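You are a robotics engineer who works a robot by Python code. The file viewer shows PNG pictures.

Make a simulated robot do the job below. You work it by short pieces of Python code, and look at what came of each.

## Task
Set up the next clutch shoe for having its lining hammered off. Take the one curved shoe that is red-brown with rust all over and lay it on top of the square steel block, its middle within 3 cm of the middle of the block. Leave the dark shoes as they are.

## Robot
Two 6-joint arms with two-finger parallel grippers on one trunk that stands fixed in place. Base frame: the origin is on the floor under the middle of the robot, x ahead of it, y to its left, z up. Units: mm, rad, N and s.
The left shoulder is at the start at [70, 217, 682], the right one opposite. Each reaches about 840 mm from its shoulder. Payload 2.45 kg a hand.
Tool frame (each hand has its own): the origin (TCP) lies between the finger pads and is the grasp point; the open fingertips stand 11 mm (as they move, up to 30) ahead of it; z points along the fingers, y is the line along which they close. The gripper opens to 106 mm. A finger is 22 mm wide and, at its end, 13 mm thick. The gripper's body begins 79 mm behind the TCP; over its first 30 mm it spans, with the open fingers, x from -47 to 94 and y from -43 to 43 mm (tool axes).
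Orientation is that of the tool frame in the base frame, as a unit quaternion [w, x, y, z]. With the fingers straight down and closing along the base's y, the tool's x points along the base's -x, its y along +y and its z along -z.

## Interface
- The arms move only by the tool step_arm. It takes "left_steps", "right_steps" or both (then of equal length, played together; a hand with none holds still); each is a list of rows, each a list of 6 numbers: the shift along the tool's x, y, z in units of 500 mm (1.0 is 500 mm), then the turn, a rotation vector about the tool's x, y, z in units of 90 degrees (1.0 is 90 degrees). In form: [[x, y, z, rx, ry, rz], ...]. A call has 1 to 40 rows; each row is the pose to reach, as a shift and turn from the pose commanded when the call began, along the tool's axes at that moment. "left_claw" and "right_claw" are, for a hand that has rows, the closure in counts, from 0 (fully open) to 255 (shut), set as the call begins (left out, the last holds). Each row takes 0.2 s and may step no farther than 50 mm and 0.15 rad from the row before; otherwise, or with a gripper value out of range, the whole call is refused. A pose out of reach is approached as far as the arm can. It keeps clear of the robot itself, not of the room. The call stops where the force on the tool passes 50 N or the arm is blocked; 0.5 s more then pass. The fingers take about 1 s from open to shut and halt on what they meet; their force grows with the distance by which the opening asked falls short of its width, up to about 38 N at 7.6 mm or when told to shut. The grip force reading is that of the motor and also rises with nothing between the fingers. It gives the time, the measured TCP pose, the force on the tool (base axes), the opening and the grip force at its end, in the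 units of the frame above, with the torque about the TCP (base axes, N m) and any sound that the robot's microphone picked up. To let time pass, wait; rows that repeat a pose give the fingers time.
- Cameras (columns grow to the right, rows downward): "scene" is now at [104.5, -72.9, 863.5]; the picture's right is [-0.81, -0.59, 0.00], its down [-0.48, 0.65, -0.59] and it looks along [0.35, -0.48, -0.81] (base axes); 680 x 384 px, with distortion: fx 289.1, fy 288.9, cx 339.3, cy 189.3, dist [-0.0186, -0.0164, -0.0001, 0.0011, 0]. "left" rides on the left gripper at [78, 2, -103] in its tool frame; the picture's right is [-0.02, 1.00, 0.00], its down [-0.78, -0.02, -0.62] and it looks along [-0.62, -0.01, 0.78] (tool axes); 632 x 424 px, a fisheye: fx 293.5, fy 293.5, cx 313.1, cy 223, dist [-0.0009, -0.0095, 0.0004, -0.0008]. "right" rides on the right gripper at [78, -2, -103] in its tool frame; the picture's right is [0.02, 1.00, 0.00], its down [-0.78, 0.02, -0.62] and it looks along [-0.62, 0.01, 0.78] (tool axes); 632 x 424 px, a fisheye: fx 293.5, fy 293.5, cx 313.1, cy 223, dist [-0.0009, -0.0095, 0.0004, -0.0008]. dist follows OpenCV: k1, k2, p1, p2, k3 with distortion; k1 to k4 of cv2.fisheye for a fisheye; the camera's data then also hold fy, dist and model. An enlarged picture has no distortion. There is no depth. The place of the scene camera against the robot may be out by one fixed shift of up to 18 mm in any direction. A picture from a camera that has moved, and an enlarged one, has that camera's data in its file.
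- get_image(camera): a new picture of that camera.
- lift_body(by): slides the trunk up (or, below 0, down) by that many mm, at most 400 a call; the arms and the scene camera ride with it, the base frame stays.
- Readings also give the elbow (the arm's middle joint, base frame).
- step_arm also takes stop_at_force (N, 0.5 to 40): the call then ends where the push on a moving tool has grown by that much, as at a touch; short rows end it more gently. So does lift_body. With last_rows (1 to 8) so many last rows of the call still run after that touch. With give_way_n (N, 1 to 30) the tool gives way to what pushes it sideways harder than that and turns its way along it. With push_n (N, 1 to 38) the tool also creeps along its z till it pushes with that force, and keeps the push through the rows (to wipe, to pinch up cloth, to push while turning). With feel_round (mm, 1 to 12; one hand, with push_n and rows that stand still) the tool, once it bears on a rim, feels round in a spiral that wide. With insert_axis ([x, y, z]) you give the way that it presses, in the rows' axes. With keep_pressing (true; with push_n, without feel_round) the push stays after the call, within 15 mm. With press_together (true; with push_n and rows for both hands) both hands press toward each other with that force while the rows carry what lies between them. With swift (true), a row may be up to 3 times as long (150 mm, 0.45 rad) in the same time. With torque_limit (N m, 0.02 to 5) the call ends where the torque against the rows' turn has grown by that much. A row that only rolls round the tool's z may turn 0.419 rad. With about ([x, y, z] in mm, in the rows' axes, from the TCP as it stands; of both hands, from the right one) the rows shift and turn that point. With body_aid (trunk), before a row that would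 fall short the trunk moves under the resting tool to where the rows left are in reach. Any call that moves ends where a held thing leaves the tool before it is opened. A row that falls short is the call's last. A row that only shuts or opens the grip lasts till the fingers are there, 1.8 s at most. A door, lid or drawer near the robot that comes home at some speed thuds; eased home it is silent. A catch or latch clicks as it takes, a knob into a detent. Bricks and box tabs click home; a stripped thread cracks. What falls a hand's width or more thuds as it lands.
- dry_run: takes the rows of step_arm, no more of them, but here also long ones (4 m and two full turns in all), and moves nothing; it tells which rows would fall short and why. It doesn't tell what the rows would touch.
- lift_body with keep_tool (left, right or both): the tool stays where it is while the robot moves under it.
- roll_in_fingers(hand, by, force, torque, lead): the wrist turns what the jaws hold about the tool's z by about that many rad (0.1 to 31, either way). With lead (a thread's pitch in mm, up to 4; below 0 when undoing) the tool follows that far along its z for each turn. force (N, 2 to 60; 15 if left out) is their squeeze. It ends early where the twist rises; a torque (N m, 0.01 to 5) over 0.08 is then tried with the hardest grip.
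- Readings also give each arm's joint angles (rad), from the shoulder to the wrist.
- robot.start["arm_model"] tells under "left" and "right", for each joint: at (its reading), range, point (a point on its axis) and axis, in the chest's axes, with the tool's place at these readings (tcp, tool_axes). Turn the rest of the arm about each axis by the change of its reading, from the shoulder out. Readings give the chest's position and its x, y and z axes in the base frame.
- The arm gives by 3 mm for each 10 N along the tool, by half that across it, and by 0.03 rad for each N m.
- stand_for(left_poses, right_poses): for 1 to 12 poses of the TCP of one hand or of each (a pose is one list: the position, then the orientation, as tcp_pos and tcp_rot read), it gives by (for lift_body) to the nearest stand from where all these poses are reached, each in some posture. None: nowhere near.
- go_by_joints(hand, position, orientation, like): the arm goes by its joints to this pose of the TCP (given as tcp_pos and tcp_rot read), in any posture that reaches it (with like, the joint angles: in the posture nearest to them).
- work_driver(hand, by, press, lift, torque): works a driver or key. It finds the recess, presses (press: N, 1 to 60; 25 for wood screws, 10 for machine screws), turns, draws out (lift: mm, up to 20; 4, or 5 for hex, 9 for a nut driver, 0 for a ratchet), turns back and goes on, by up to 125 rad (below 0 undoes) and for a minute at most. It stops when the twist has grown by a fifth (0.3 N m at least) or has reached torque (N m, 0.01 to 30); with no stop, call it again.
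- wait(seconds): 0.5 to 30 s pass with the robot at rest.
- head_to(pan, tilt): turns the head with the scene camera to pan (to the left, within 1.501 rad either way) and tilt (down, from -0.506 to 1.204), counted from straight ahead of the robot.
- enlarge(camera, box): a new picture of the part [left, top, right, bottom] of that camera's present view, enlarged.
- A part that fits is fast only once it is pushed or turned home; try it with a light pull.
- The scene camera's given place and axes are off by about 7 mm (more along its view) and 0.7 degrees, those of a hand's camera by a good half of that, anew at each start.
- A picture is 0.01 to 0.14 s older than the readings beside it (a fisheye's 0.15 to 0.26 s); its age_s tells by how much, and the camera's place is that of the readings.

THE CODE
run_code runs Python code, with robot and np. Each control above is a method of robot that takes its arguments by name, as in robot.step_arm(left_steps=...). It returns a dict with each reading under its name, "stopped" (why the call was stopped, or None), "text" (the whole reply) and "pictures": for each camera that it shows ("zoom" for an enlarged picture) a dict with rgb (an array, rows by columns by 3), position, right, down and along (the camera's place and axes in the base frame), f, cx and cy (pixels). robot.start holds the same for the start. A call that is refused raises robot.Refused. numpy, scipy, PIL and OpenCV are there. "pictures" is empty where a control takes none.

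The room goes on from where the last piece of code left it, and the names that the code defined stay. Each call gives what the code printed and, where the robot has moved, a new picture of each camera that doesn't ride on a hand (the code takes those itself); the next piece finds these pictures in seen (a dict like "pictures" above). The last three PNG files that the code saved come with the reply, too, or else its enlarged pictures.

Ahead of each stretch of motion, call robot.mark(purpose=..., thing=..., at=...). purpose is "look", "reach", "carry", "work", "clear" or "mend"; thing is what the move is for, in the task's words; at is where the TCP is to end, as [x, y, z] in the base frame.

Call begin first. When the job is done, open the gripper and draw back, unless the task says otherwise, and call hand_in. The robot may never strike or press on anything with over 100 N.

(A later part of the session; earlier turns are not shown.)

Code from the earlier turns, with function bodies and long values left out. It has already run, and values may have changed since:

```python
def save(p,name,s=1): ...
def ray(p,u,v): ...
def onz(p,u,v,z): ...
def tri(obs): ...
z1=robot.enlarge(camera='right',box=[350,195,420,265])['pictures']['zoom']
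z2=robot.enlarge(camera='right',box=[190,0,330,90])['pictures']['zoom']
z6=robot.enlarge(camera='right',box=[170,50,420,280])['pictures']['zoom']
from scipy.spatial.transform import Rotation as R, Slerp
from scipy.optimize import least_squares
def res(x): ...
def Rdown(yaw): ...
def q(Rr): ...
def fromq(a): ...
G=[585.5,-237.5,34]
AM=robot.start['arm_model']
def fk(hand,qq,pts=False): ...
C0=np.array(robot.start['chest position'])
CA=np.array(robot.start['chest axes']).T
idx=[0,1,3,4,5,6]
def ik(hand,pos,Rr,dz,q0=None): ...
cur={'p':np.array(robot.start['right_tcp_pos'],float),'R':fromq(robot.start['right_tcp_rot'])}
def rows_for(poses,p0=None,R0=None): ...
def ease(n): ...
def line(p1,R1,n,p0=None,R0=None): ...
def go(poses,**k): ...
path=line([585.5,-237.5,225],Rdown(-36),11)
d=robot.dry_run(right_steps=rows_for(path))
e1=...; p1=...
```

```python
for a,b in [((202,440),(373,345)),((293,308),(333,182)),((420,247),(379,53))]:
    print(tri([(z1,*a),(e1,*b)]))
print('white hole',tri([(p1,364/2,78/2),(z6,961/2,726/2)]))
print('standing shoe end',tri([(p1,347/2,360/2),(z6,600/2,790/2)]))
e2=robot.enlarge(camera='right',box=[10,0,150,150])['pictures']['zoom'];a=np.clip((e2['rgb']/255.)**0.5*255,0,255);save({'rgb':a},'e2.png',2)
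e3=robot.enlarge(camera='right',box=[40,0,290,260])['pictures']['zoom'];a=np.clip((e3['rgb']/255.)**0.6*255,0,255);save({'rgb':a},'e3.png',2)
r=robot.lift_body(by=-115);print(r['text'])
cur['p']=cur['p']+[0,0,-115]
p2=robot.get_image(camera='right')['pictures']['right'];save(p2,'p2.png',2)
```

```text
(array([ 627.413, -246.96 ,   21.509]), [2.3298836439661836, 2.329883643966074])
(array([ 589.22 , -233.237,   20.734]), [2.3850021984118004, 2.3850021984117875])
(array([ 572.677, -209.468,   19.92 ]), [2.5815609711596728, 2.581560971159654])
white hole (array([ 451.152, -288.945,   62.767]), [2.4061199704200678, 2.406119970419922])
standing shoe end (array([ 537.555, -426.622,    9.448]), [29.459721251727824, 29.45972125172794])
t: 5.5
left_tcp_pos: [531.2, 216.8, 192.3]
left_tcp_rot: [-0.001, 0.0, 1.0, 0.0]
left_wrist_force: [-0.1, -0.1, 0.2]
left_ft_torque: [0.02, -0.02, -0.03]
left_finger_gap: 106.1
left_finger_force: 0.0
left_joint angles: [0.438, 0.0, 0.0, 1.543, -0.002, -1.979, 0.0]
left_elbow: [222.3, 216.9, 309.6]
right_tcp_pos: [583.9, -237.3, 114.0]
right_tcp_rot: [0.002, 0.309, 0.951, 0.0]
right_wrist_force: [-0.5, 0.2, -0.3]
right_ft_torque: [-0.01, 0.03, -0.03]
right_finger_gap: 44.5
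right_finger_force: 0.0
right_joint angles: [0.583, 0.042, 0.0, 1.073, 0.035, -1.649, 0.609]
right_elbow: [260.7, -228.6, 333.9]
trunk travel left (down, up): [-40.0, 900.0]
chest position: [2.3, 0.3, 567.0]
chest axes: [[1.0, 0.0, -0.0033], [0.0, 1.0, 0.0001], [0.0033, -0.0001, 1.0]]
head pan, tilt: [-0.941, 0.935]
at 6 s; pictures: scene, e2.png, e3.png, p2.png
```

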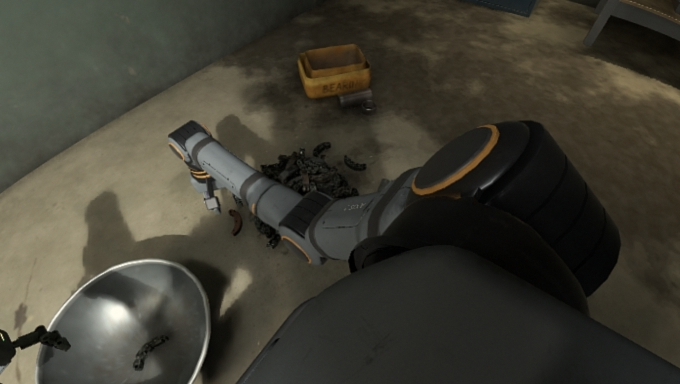

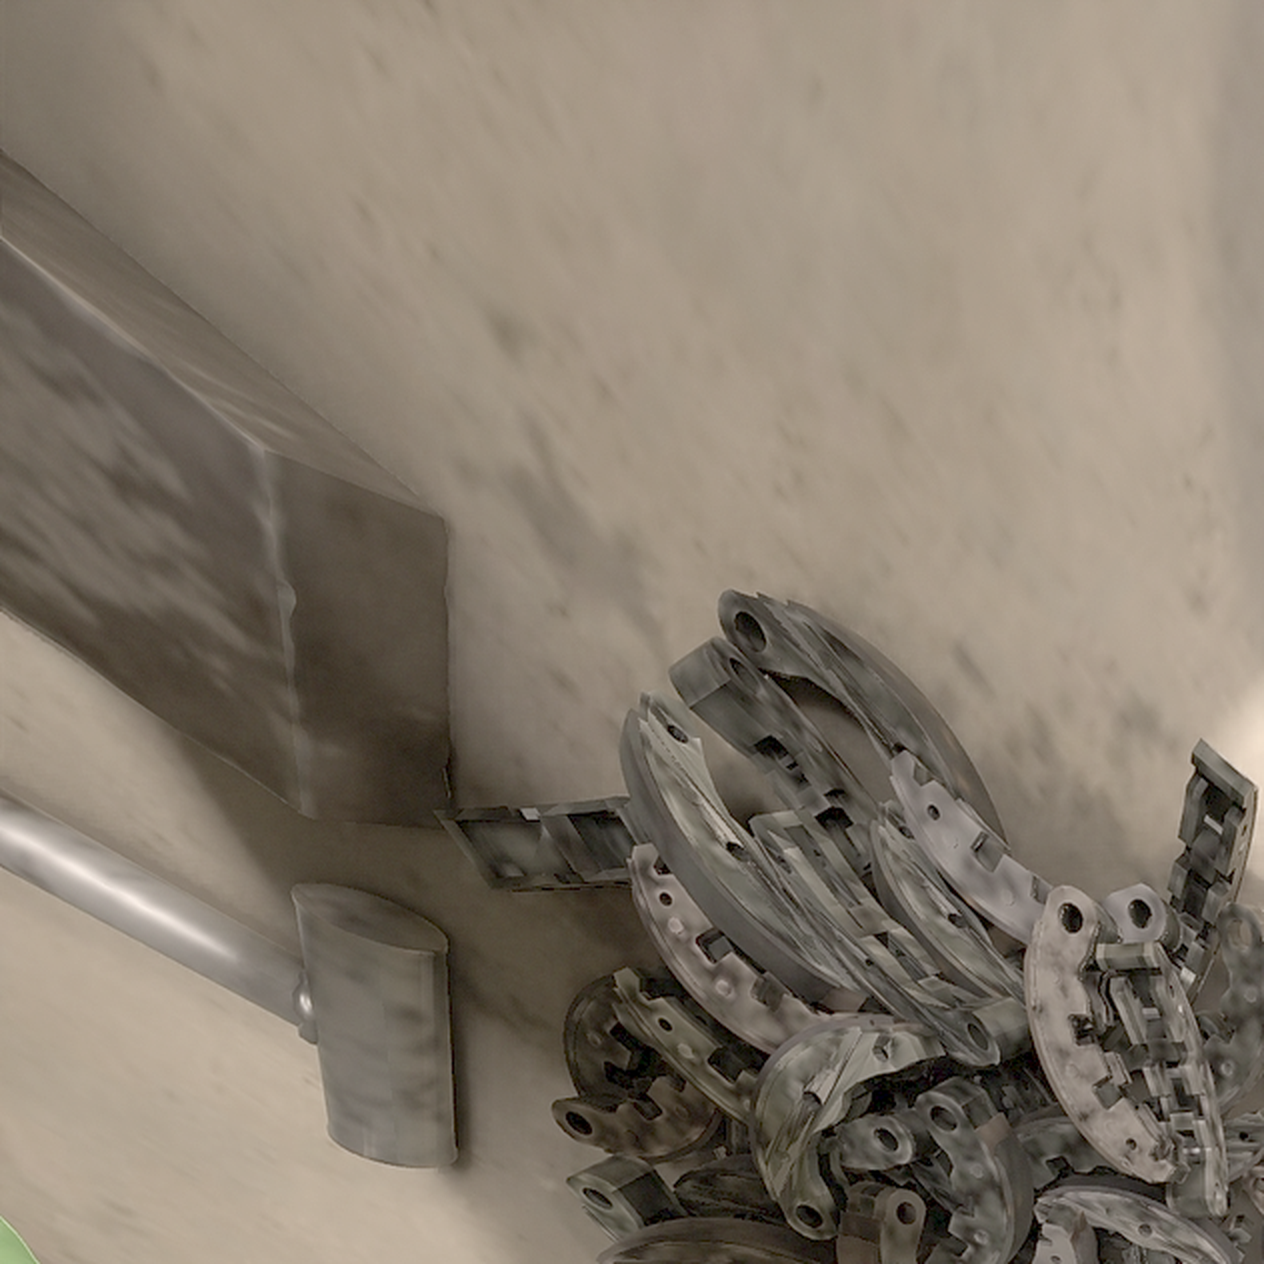

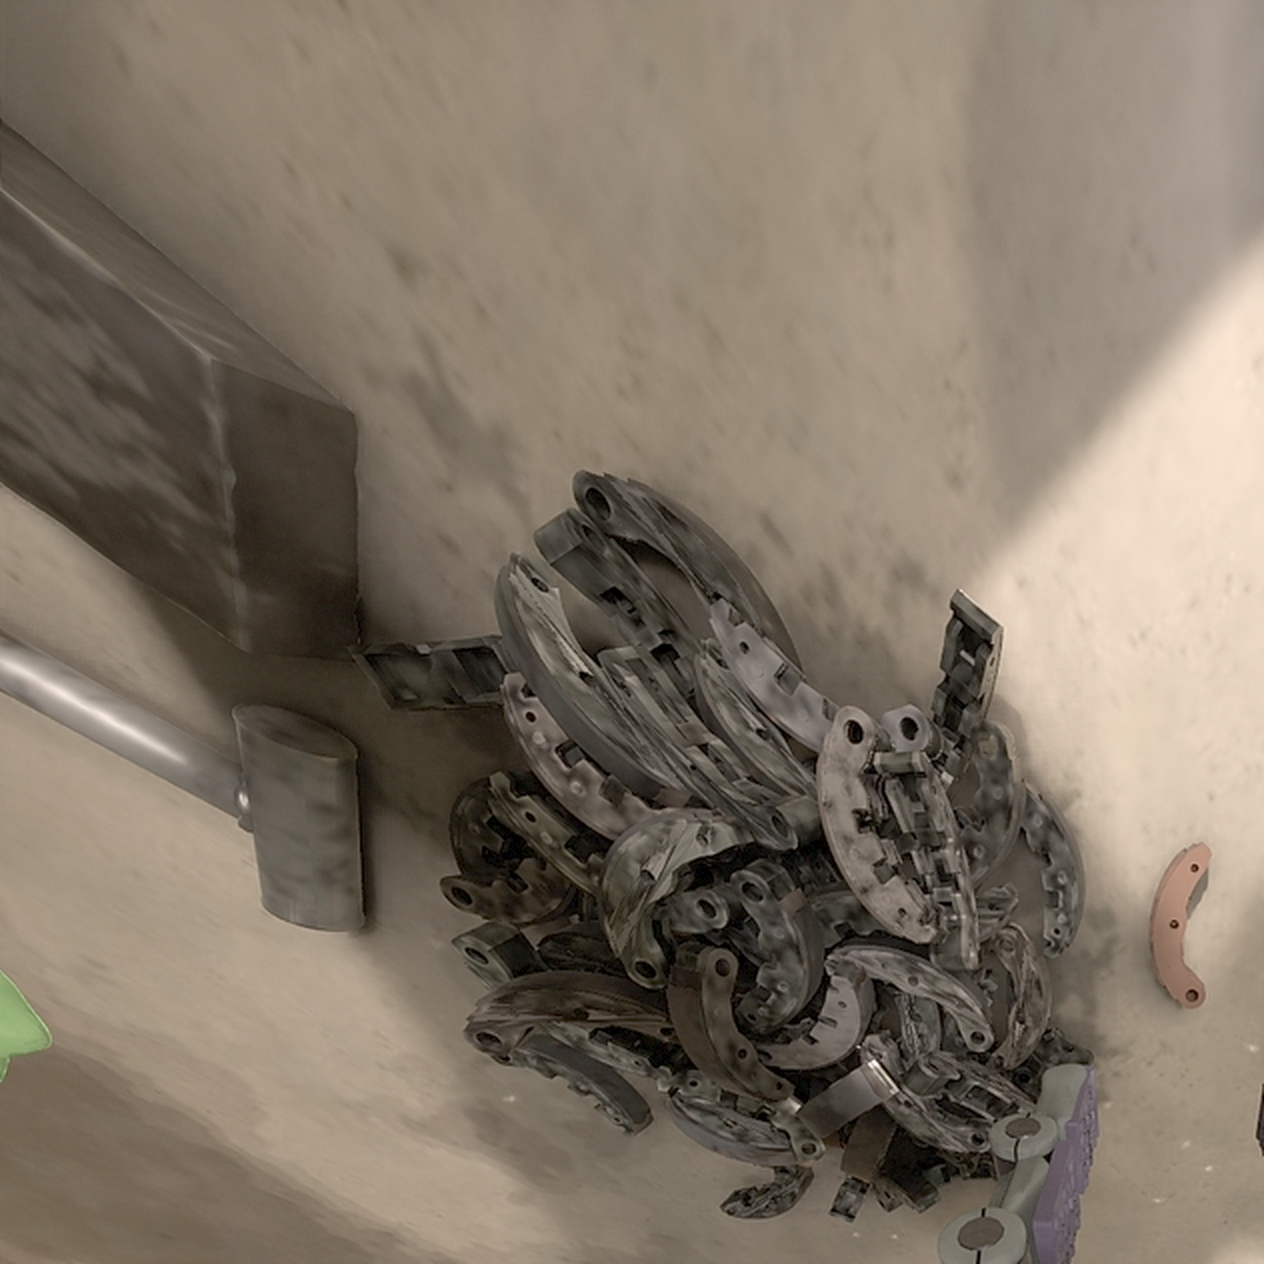

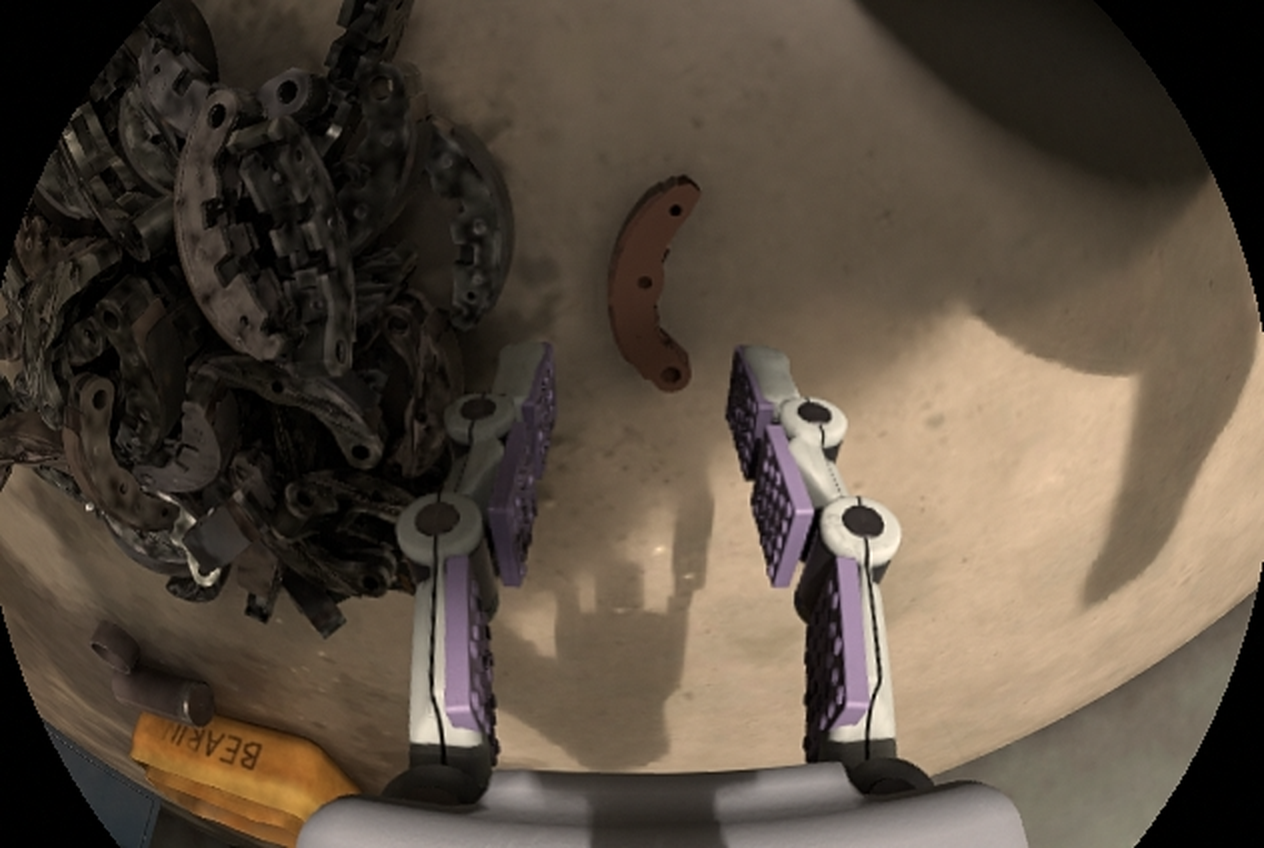

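```python
print('blk',tri([(z2,502,314),(e2,265/2,449/2)]),tri([(z2,224,385),(e2,308/2,817/2)]))
print('blk foot',onz(e2,446/2,517/2,0),onz(e2,452/2,826/2,0))
print('pile tops',tri([(z6,533/2,785/2),(e3,645/2,968/2)]),tri([(z6,658/2,731/2),(e3,650/2,872/2)]),tri([(z6,253/2,740/2),(e3,487/2,1038/2)]),tri([(z6,600/2,790/2),(e3,700/2,952/2)]))
e4=robot.enlarge(camera='right',box=[240,70,400,230])['pictures']['zoom'];a=np.clip((e4['rgb']/255.)**0.7*255,0,255);save({'rgb':a},'e4.png',2)
for uv in [(671,374),(645,283),(676,210)]:
    print(onz(p2,uv[0]/2,uv[1]/2,22))
tp=np.array(r['right_tcp_pos']);tR=fromq(r['right_tcp_rot'])
for n,uv in dict(outer=(609,290),inner=(663,285),tip=(688,178),end=(672,391),pile=(512,230),pile2=(480,325)).items():
    X=onz(p2,uv[0]/2,uv[1]/2,21);print(n,X,tR.inv().apply(X-tp))
for uv in [(552,343),(735,348)]:
    X=onz(p2,uv[0]/2,uv[1]/2,tp[2]-28);print(tR.inv().apply(X-tp))
```

```text
blk (array([ 275.495, -382.096,   42.465]), [2.3518496441866943, 2.3518496441868093]) (array([ 295.326, -469.17 ,   41.54 ]), [2.842827602713436, 2.8428276027135433])
blk foot [ 273.808 -385.731    0.   ] [ 294.334 -473.376    0.   ]
pile tops (array([ 456.976, -421.577,   94.38 ]), [1.5677783423426135, 1.567778342342649]) (array([ 439.311, -383.476,   91.156]), [1.2431208020654119, 1.243120802065417]) (array([ 435.709, -496.449,  109.012]), [1.7912202918723132, 1.7912202918723583]) (array([ 464.62 , -403.038,   84.663]), [2.202784316292972, 2.202784316292973])
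[ 627.188 -246.062   22.   ]
[ 590.148 -233.194   22.   ]
[ 573.648 -209.59    22.   ]
outer [ 585.465 -245.4     21.   ] [-5.673 -5.748 93.015]
inner [ 594.749 -228.582   21.   ] [-3.299 13.315 93.03 ]
tip [ 566.661 -200.239   21.   ] [36.084 19.735 92.888]
end [ 634.617 -250.233   21.   ] [-48.279  19.233  93.208]
pile [ 547.376 -258.902   21.   ] [ 17.204 -39.06   92.887]
pile2 [ 568.428 -292.555   21.   ] [-19.608 -53.912  93.009]
[  7.712 -18.387  27.948]
[ 7.322 27.443 28.006]
at 6 s; pictures: e4.png
```

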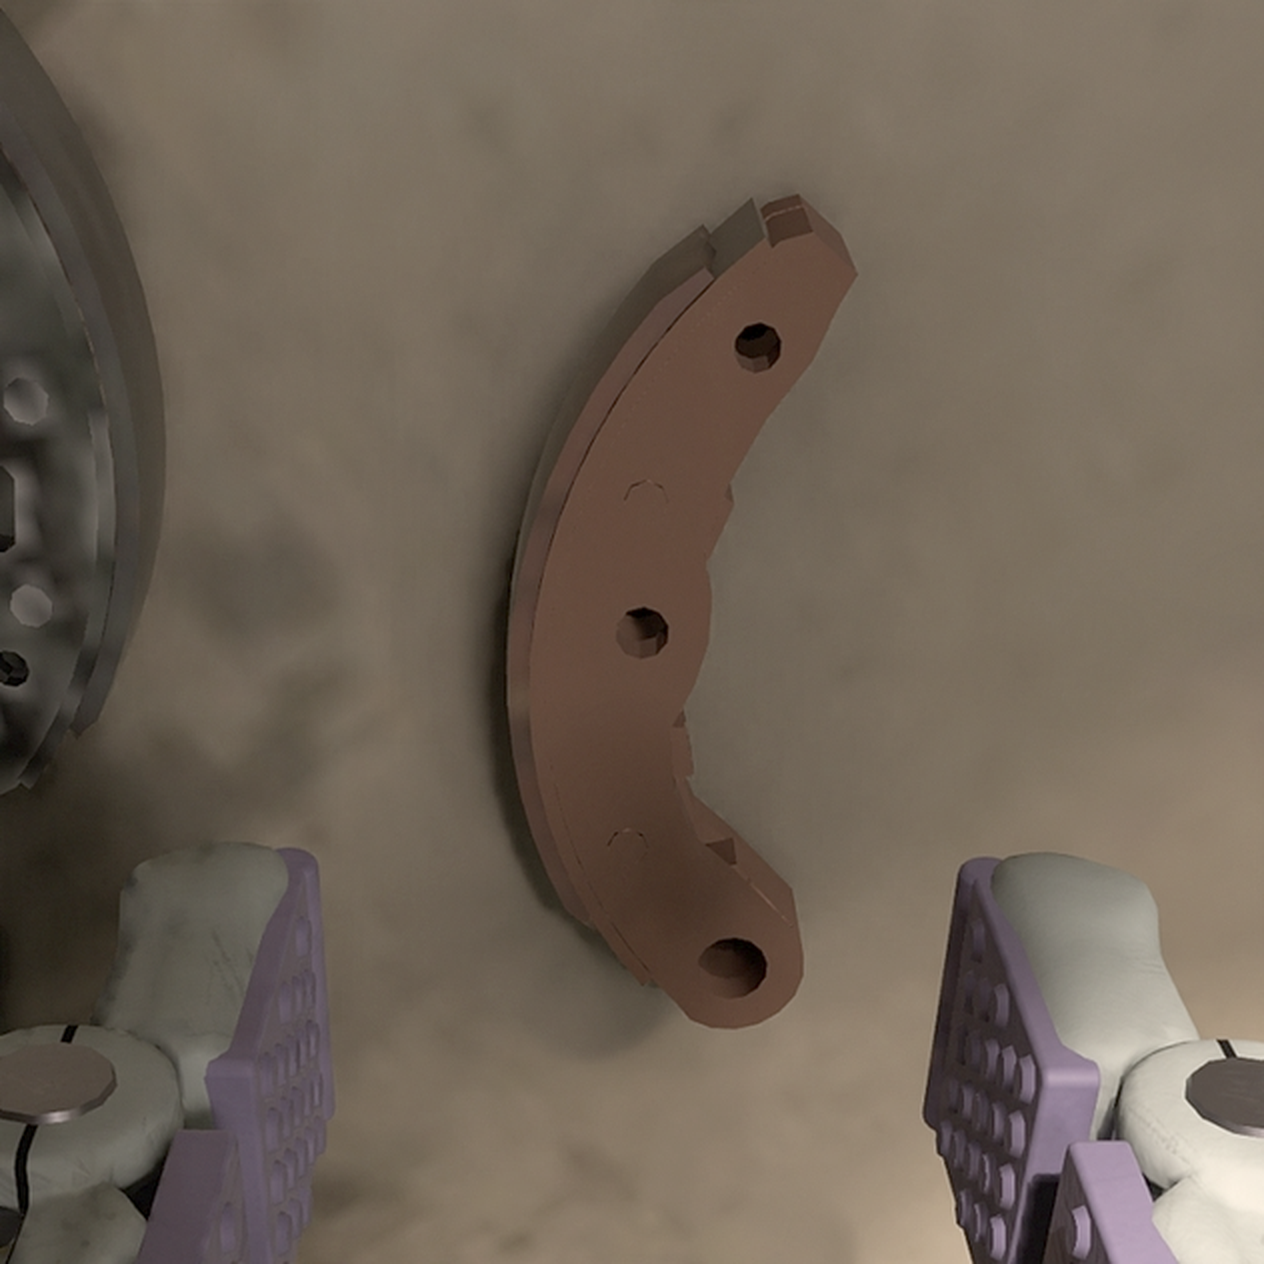

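```python
cur['p']=np.array(r['right_tcp_pos'],float)
Gp=[585.4,-239.2,35]
path=line(Gp,Rdown(-36),7)
d=robot.dry_run(right_steps=rows_for(path));print(d['text'])
if 'every row' in d['text']:
    robot.mark(purpose='reach',thing='red-brown rusty clutch shoe',at=Gp)
    r=go(path)
    p3=robot.get_image(camera='right')['pictures']['right'];save(p3,'p3.png',2)
    tp=np.array(r['right_tcp_pos'])
    if r['stopped'] is None and 32<=tp[2]<=39 and np.linalg.norm(tp[:2]-Gp[:2])<4 and np.linalg.norm(r['right_wrist_force'])<4:
        r=go([(cur['p'],cur['R'])],right_claw=255)
        p4=robot.get_image(camera='right')['pictures']['right'];save(p4,'p4.png',2)
```

```text
every row is in reach
t: 7.4
left_tcp_pos: [529.1, 217.2, 191.8]
left_tcp_rot: [-0.001, 0.0, 1.0, 0.0]
left_wrist_force: [0.0, 0.3, 0.2]
left_ft_torque: [-0.02, 0.0, 0.02]
left_finger_gap: 106.1
left_finger_force: 0.0
left_joint angles: [0.435, 0.0, 0.0, 1.545, 0.0, -1.979, 0.0]
left_elbow: [220.4, 217.4, 309.8]
right_tcp_pos: [585.4, -240.3, 34.2]
right_tcp_rot: [0.002, 0.309, 0.951, -0.001]
right_wrist_force: [0.0, 1.1, -0.3]
right_ft_torque: [-0.02, -0.03, 0.03]
right_finger_gap: 44.5
right_finger_force: 0.2
right_joint angles: [0.653, 0.04, 0.0, 0.71, 0.031, -1.356, 0.599]
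right_elbow: [273.3, -229.0, 349.1]
right joints allow a turn about the tool's z of: [2.269, -3.491]
trunk travel left (down, up): [-40.0, 900.0]
chest position: [2.3, 0.3, 567.2]
chest axes: [[1.0, 0.0, -0.0034], [0.0, 1.0, 0.0001], [0.0034, -0.0001, 1.0]]
head pan, tilt: [-0.941, 0.935]
t: 8.6
left_tcp_pos: [529.1, 217.2, 191.8]
left_tcp_rot: [-0.001, 0.0, 1.0, 0.0]
left_wrist_force: [-0.3, 0.1, 1.3]
left_mean force: [-0.04, 0.0, 0.07]
left_ft_torque: [0.0, 0.0, 0.0]
left_finger_gap: 106.1
left_finger_force: 0.1
left_joint angles: [0.435, 0.0, 0.0, 1.545, 0.0, -1.977, 0.0]
left_elbow: [220.4, 217.4, 309.8]
right_tcp_pos: [585.6, -239.3, 35.6]
right_tcp_rot: [0.001, 0.31, 0.951, -0.002]
right_wrist_force: [-1.5, 0.0, 1.2]
right_mean force: [-0.55, 0.16, 0.67]
right_ft_torque: [-0.02, 0.04, -0.04]
right_finger_gap: 21.8
right_finger_force: 38.1
right_joint angles: [0.658, 0.04, 0.0, 0.703, 0.031, -1.358, 0.6]
right_elbow: [273.6, -230.5, 348.4]
right joints allow a turn about the tool's z of: [2.269, -3.491]
trunk travel left (down, up): [-40.0, 900.0]
chest position: [2.3, 0.4, 567.2]
chest axes: [[1.0, 0.0, -0.0033], [0.0, 1.0, 0.0001], [0.0033, -0.0001, 1.0]]
head pan, tilt: [-0.941, 0.935]
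at 9 s; pictures: scene, p3.png, p4.png
```

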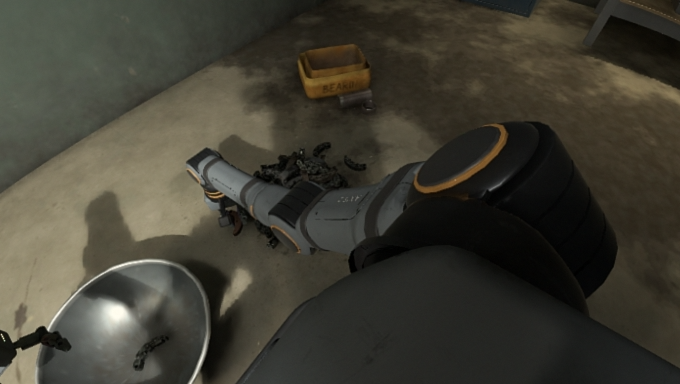

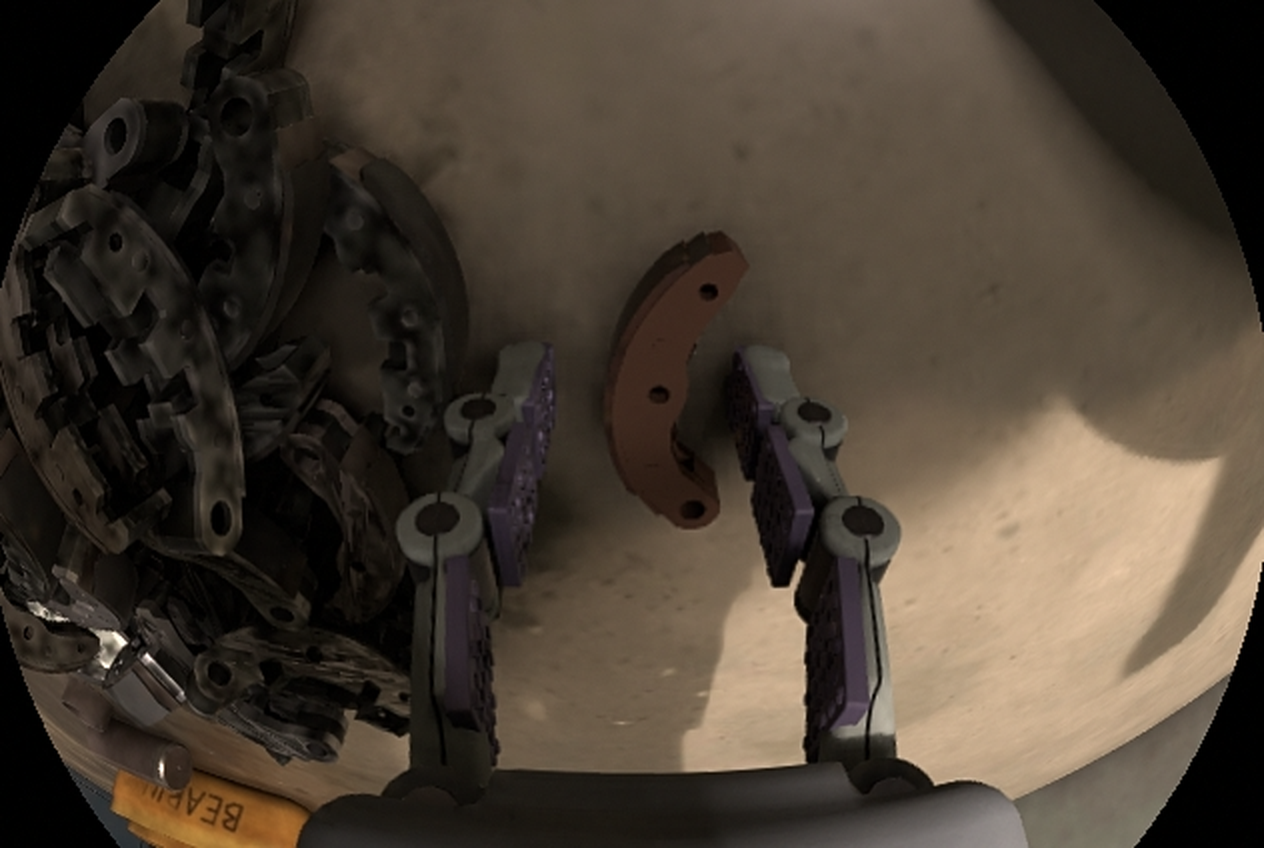

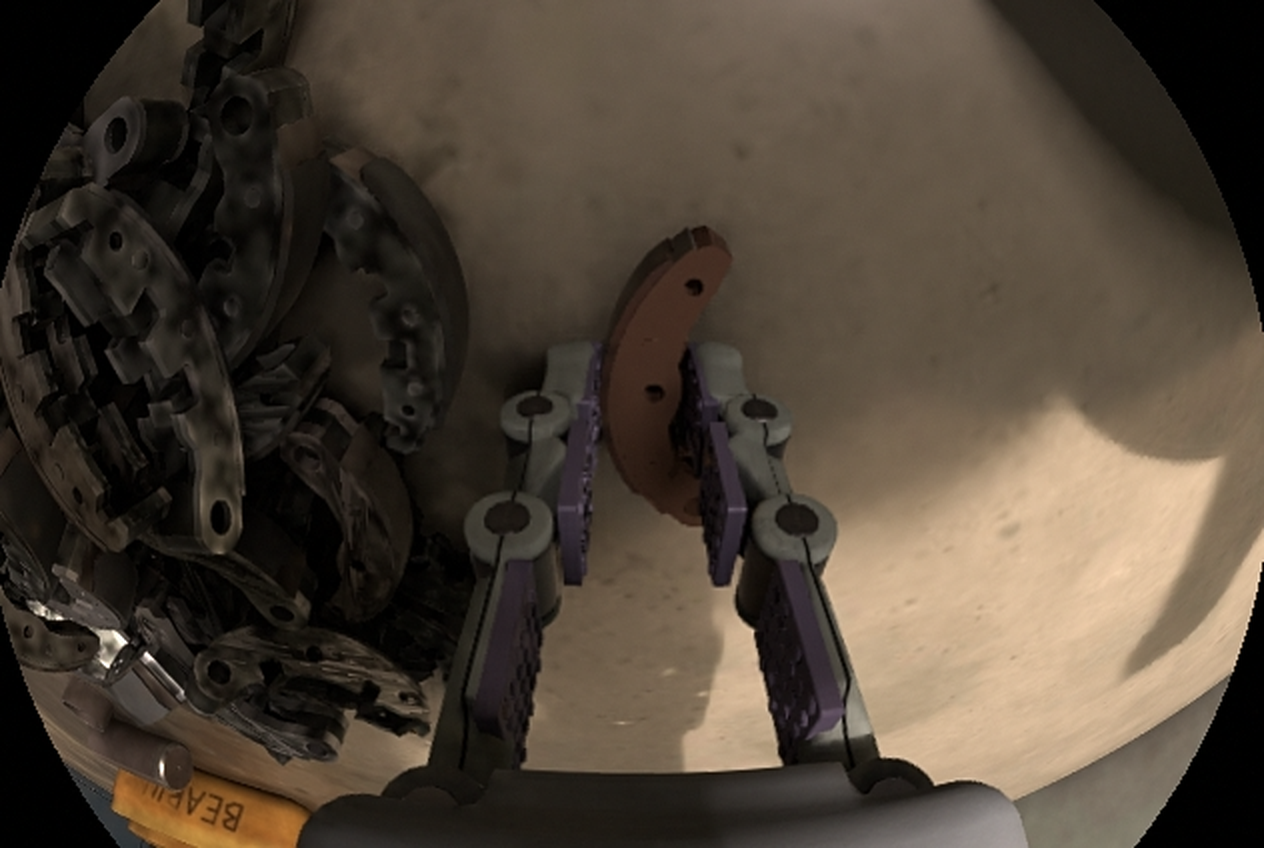

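```python
for dz in (60,80):
    qq=np.array(r['right_joint angles']);z0=35+115+dz
    print(dz)
    for s in np.linspace(0,1,9):
        p=np.array([585,-239,z0])*(1-s)+np.array([241,-439,z0])*s
        p[2]=z0-(z0-160)*s**3
        qq,e,e2_=ik('right',p,Rdown(-36),dz,qq);print(p,qq,round(e,1))
robot.mark(purpose='carry',thing='red-brown rusty clutch shoe',at=[585,-239,210])
r=robot.lift_body(by=175);print(r['text'])
cur['p']=cur['p']+[0,0,175]
p5=robot.get_image(camera='right')['pictures']['right'];save(p5,'p5.png',2)
e5=robot.enlarge(camera='right',box=[0,0,90,110])['pictures']['zoom'];a=np.clip((e5['rgb']/255.)**0.5*255,0,255);save({'rgb':a},'e5.png',2)
```

```text
60
[ 585. -239.  210.] [ 0.664  0.039  0.     0.688  0.031 -1.352  0.597] 0.0
[ 542.    -264.     209.902] [ 0.444  0.096  0.     1.029  0.087 -1.475  0.578] 0.0
[ 499.    -289.     209.219] [ 0.276  0.169  0.     1.253  0.163 -1.533  0.575] 0.0
[ 456.    -314.     207.363] [ 0.123  0.261  0.     1.421  0.259 -1.549  0.59 ] 0.0
[ 413.   -339.    203.75] [-0.027  0.373  0.     1.547  0.373 -1.522  0.62 ] 0.0
[ 370.    -364.     197.793] [-0.179  0.501  0.     1.637  0.496 -1.449  0.66 ] 0.0
[ 327.    -389.     188.906] [-0.336  0.637  0.     1.689  0.617 -1.33   0.7  ] 0.0
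[ 284.    -414.     176.504] [-0.493  0.764  0.     1.702  0.721 -1.175  0.726] 0.0
[ 241. -439.  160.] [-0.632  0.854  0.     1.672  0.803 -1.007  0.719] 0.0
80
[ 585. -239.  230.] [ 0.664  0.039  0.     0.688  0.031 -1.352  0.597] 0.0
[ 542.    -264.     229.863] [ 0.444  0.096  0.     1.028  0.087 -1.475  0.578] 0.0
[ 499.    -289.     228.906] [ 0.276  0.169  0.     1.252  0.163 -1.532  0.575] 0.0
[ 456.    -314.     226.309] [ 0.123  0.261  0.     1.417  0.259 -1.546  0.589] 0.0
[ 413.   -339.    221.25] [-0.026  0.37   0.     1.539  0.37  -1.516  0.617] 0.0
[ 370.   -364.    212.91] [-0.175  0.492  0.     1.62   0.488 -1.439  0.652] 0.0
[ 327.    -389.     200.469] [-0.325  0.614  0.     1.659  0.599 -1.318  0.681] 0.0
[ 284.    -414.     183.105] [-0.465  0.714  0.     1.653  0.69  -1.168  0.686] 0.0
[ 241. -439.  160.] [-0.575  0.768  0.     1.594  0.757 -1.013  0.647] 0.0
t: 11.2
left_tcp_pos: [531.3, 217.0, 364.8]
left_tcp_rot: [-0.002, 0.0, 1.0, -0.001]
left_wrist_force: [-0.5, -0.3, 0.5]
left_ft_torque: [-0.02, 0.02, 0.02]
left_finger_gap: 106.1
left_finger_force: 0.0
left_joint angles: [0.433, 0.0, 0.0, 1.541, -0.002, -1.974, 0.0]
left_elbow: [221.8, 217.5, 486.1]
right_tcp_pos: [583.7, -239.4, 207.9]
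right_tcp_rot: [0.0, 0.31, 0.951, -0.001]
right_wrist_force: [0.2, 0.7, -1.4]
right_ft_torque: [0.01, 0.03, 0.02]
right_finger_gap: 21.8
right_finger_force: 37.5
right_joint angles: [0.653, 0.04, 0.0, 0.707, 0.031, -1.356, 0.599]
right_elbow: [273.1, -228.6, 524.5]
trunk travel left (down, up): [-215.0, 725.0]
chest position: [2.1, 0.3, 742.4]
chest axes: [[1.0, 0.0, -0.0036], [0.0, 1.0, 0.0002], [0.0036, -0.0002, 1.0]]
head pan, tilt: [-0.941, 0.935]
at 11 s; pictures: scene, p5.png, e5.png
```

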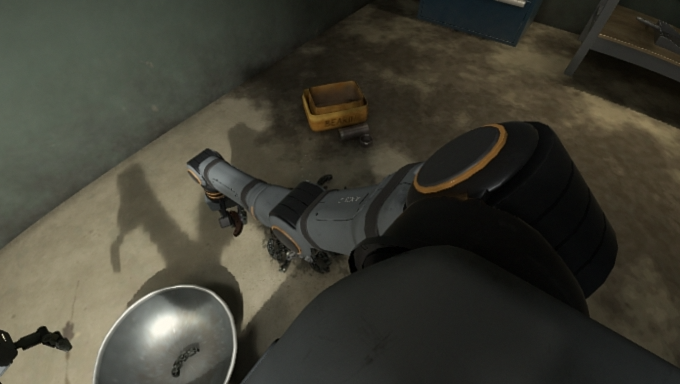

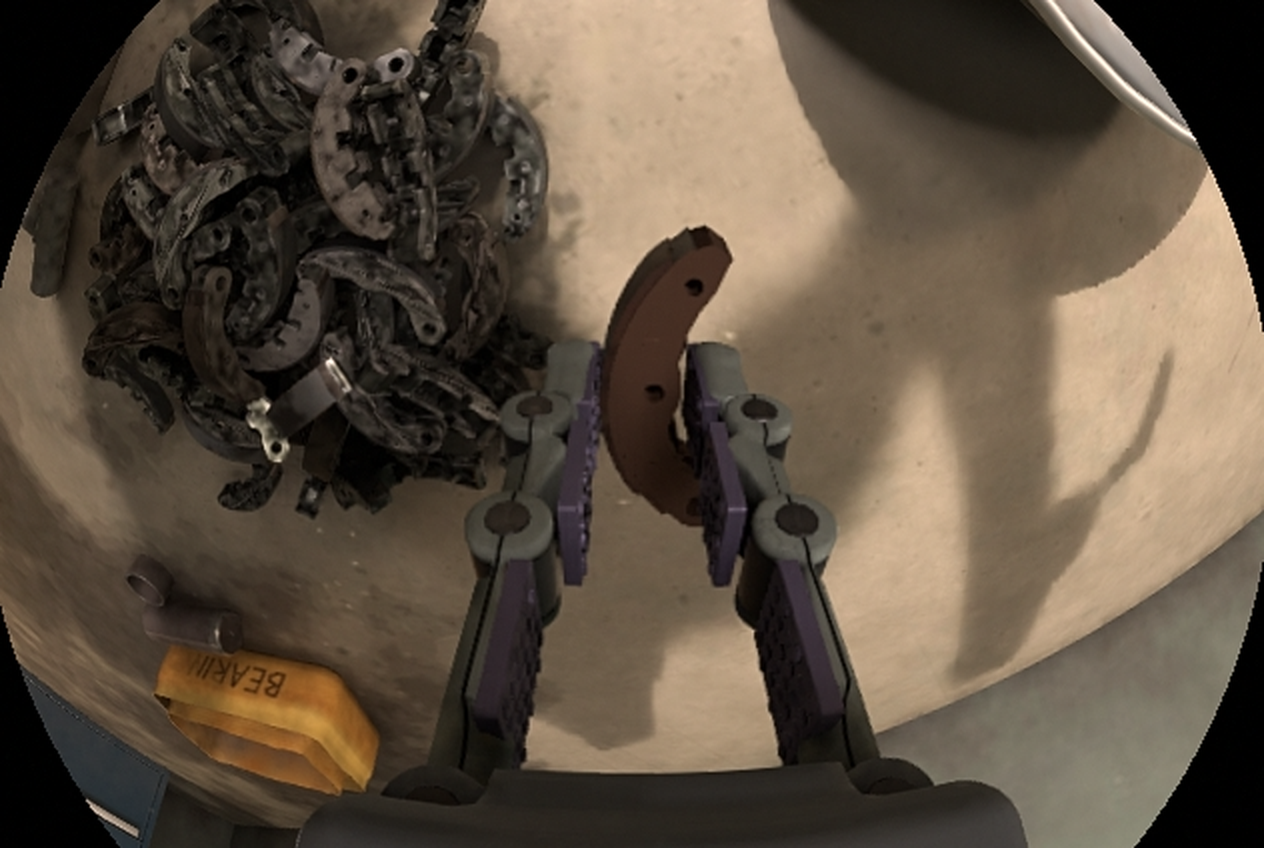

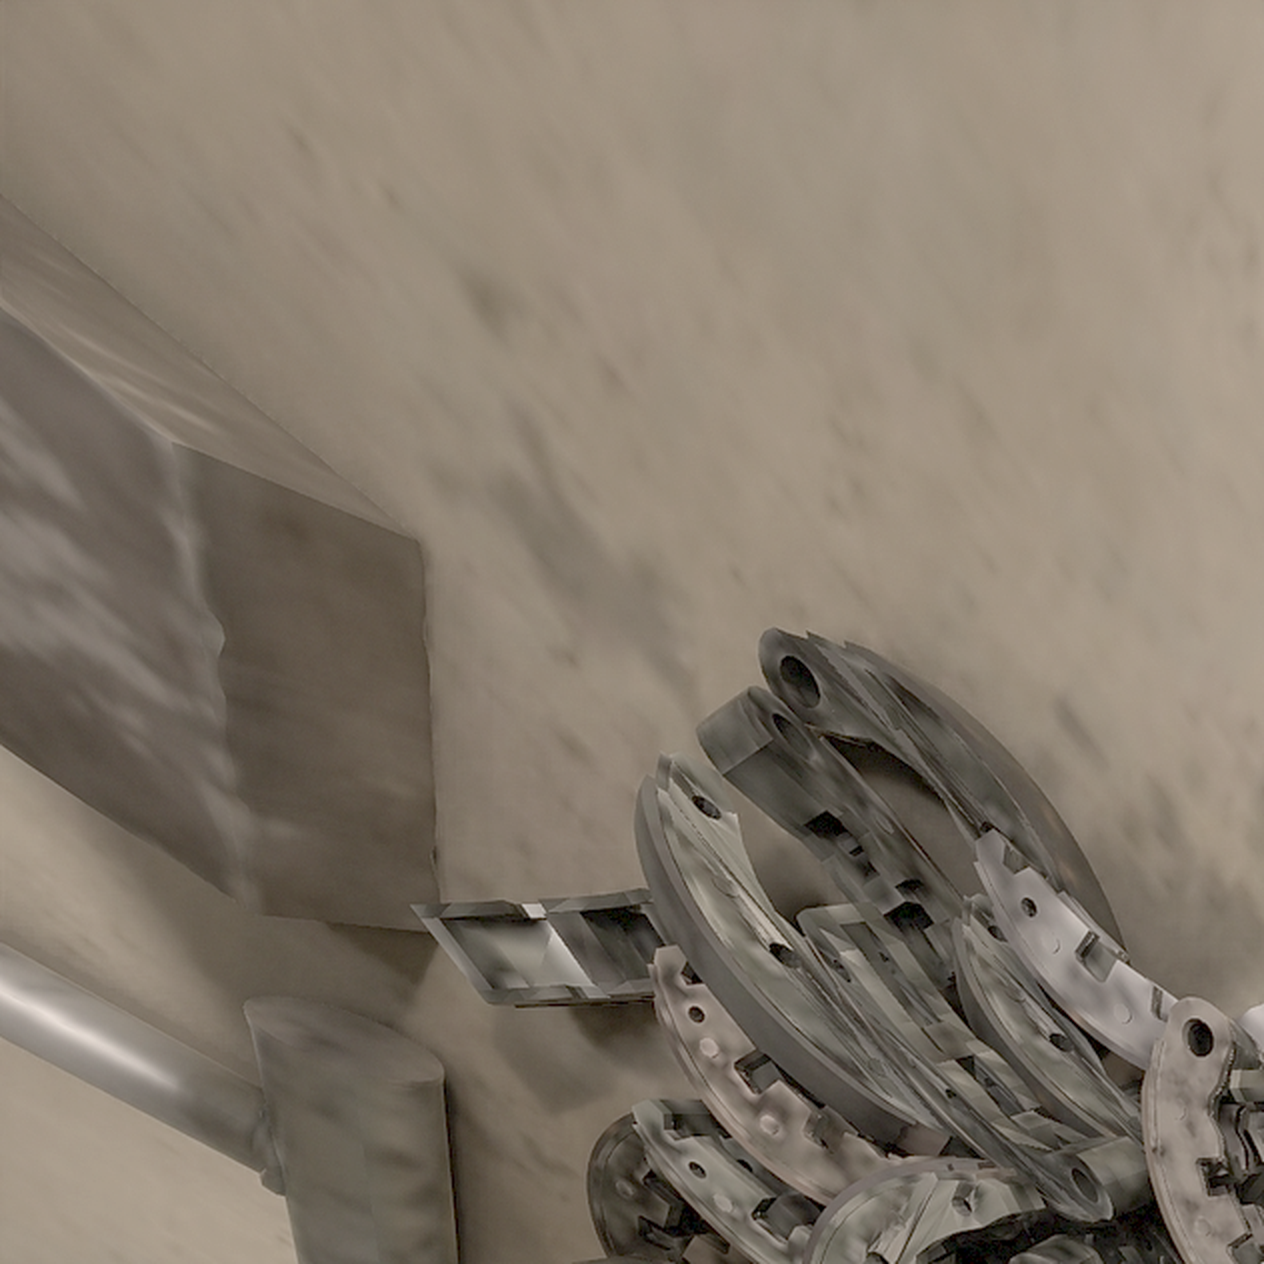

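```python
A=cur['p'].copy();B=np.array([241,-440,150.])
path=[]
for s in ease(15):
    p=A+(B-A)*s;p[2]=A[2]+(B[2]-A[2])*s**4
    path.append((p,Rdown(-36)))
d=robot.dry_run(right_steps=rows_for(path+[([241,-440,110],Rdown(-36)),([241,-440,70],Rdown(-36))]));print(d['text'])
if 'every row' in d['text']:
    robot.mark(purpose='carry',thing='red-brown rusty clutch shoe',at=list(map(float,B)))
    r=go(path)
    p6=robot.get_image(camera='right')['pictures']['right'];save(p6,'p6.png',2)
    e6=robot.enlarge(camera='right',box=[200,20,440,260])['pictures']['zoom'];a=np.clip((e6['rgb']/255.)**0.7*255,0,255);save({'rgb':a},'e6.png',2)
```

```text
every row is in reach
t: 14.6
left_tcp_pos: [531.6, 216.8, 366.3]
left_tcp_rot: [-0.001, 0.0, 1.0, 0.0]
left_wrist_force: [0.3, -0.5, 0.5]
left_ft_torque: [-0.03, -0.04, 0.03]
left_finger_gap: 106.1
left_finger_force: 0.0
left_joint angles: [0.436, 0.0, 0.0, 1.538, 0.0, -1.976, 0.0]
left_elbow: [224.0, 216.1, 484.9]
right_tcp_pos: [241.5, -440.9, 148.7]
right_tcp_rot: [0.001, 0.309, 0.951, 0.001]
right_wrist_force: [0.2, 0.1, -1.0]
right_ft_torque: [-0.02, 0.05, 0.0]
right_finger_gap: 21.8
right_finger_force: 38.5
right_joint angles: [-0.606, 0.812, 0.0, 1.625, 0.785, -0.998, 0.677]
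right_elbow: [-23.3, -430.5, 556.1]
right joints allow a turn about the tool's z of: [2.269, -3.665]
trunk travel left (down, up): [-215.0, 725.0]
chest position: [1.7, 0.1, 740.6]
chest axes: [[1.0, 0.0, -0.002], [0.0, 1.0, 0.0012], [0.002, -0.0012, 1.0]]
head pan, tilt: [-0.941, 0.935]
at 15 s; pictures: scene, p6.png, e6.png
```

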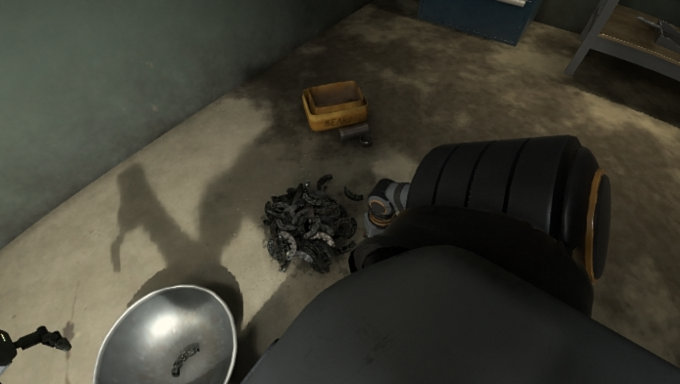

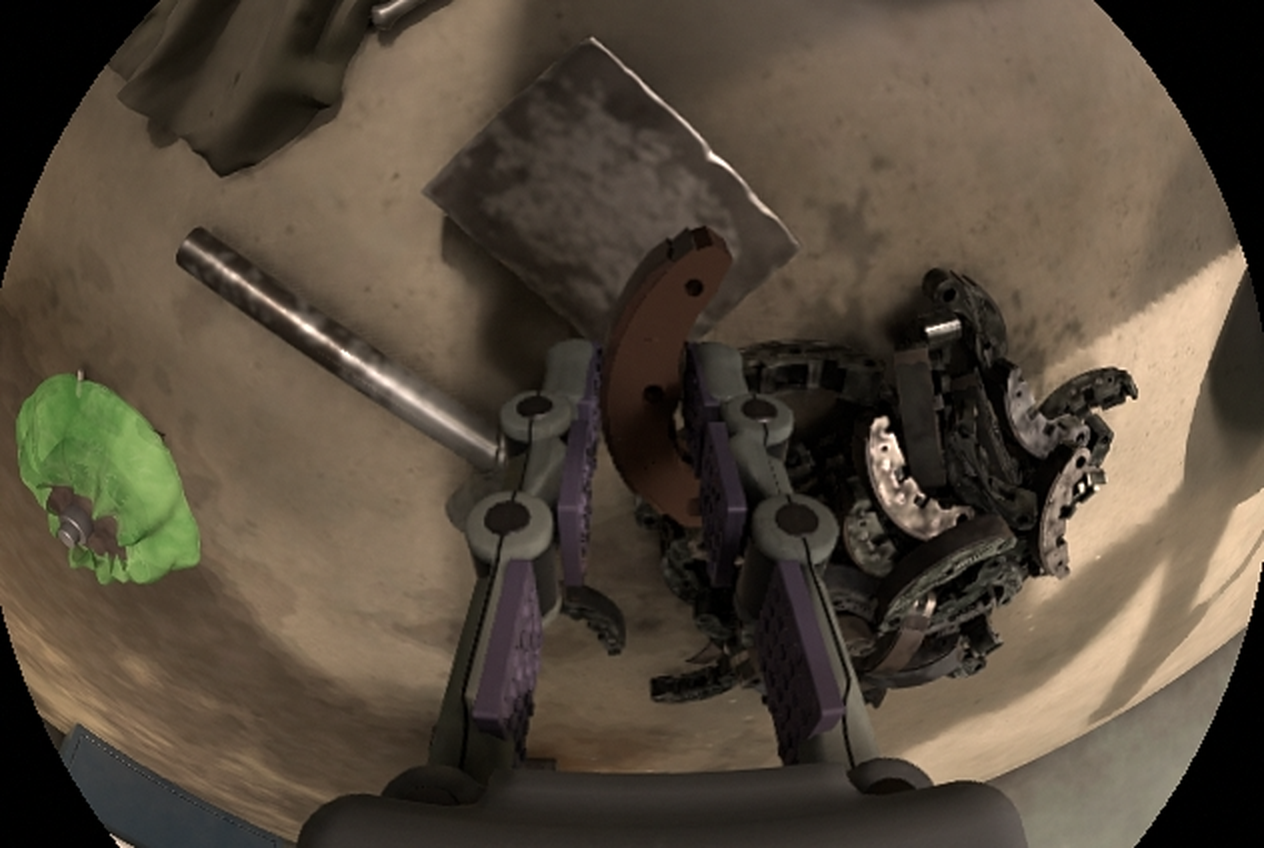

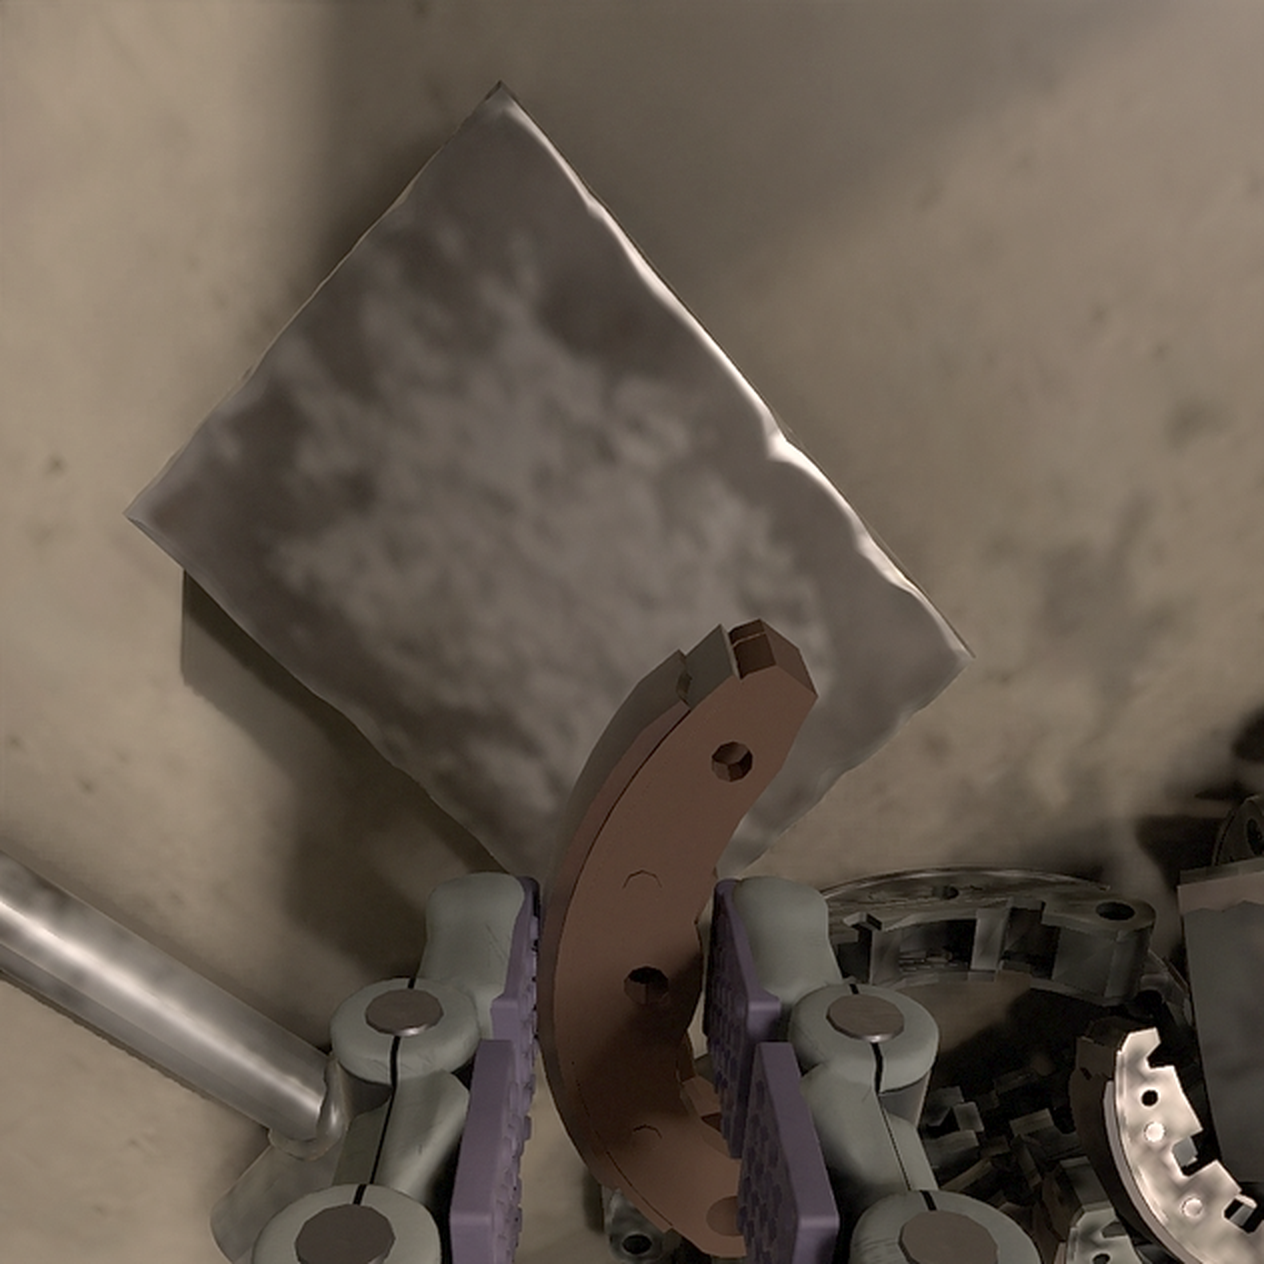

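```python
tp=np.array(r['right_tcp_pos'])
print(tri([(z2,502,314),(e2,265/2,449/2),(e6,973/2,657/2)]))
for z in (38,42,46):
    c=[onz(e6,u/2,v/2,z) for u,v in [(124,514),(500,80),(974,657)]]
    print(z,c,(c[0]+c[2])/2,np.linalg.norm(c[0]-c[1]),np.linalg.norm(c[2]-c[1]))
zs=tp[2]-14
sh=[onz(e6,u/2,v/2,zs) for u,v in [(785,668),(730,1255),(540,990),(646,986),(817,695)]];print(sh)
```

```text
(array([ 274.163, -382.932,   40.017]), [2.629520322604123, 2.6622204560798624, 1.232487879336686])
38 [array([ 171.797, -488.456,   38.   ]), array([ 163.971, -404.308,   38.   ]), array([ 273.867, -382.959,   38.   ])] [ 222.832 -435.707   38.   ] 84.51054532795985 111.94985320965938
42 [array([ 171.89 , -486.765,   42.   ]), array([ 164.211, -404.201,   42.   ]), array([ 272.039, -383.253,   42.   ])] [ 221.964 -435.009   42.   ] 82.92050684577808 109.84355305519732
46 [array([ 171.982, -485.074,   46.   ]), array([ 164.45 , -404.093,   46.   ]), array([ 270.21 , -383.547,   46.   ])] [ 221.096 -434.311   46.   ] 81.33046836359632 107.73725290073521
[array([ 220.15 , -405.569,  134.7  ]), array([ 287.669, -451.812,  134.7  ]), array([ 236.679, -447.292,  134.7  ]), array([ 243.297, -436.839,  134.7  ]), array([ 224.283, -404.275,  134.7  ])]
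at 15 s; pictures: none, as the robot has not moved
```

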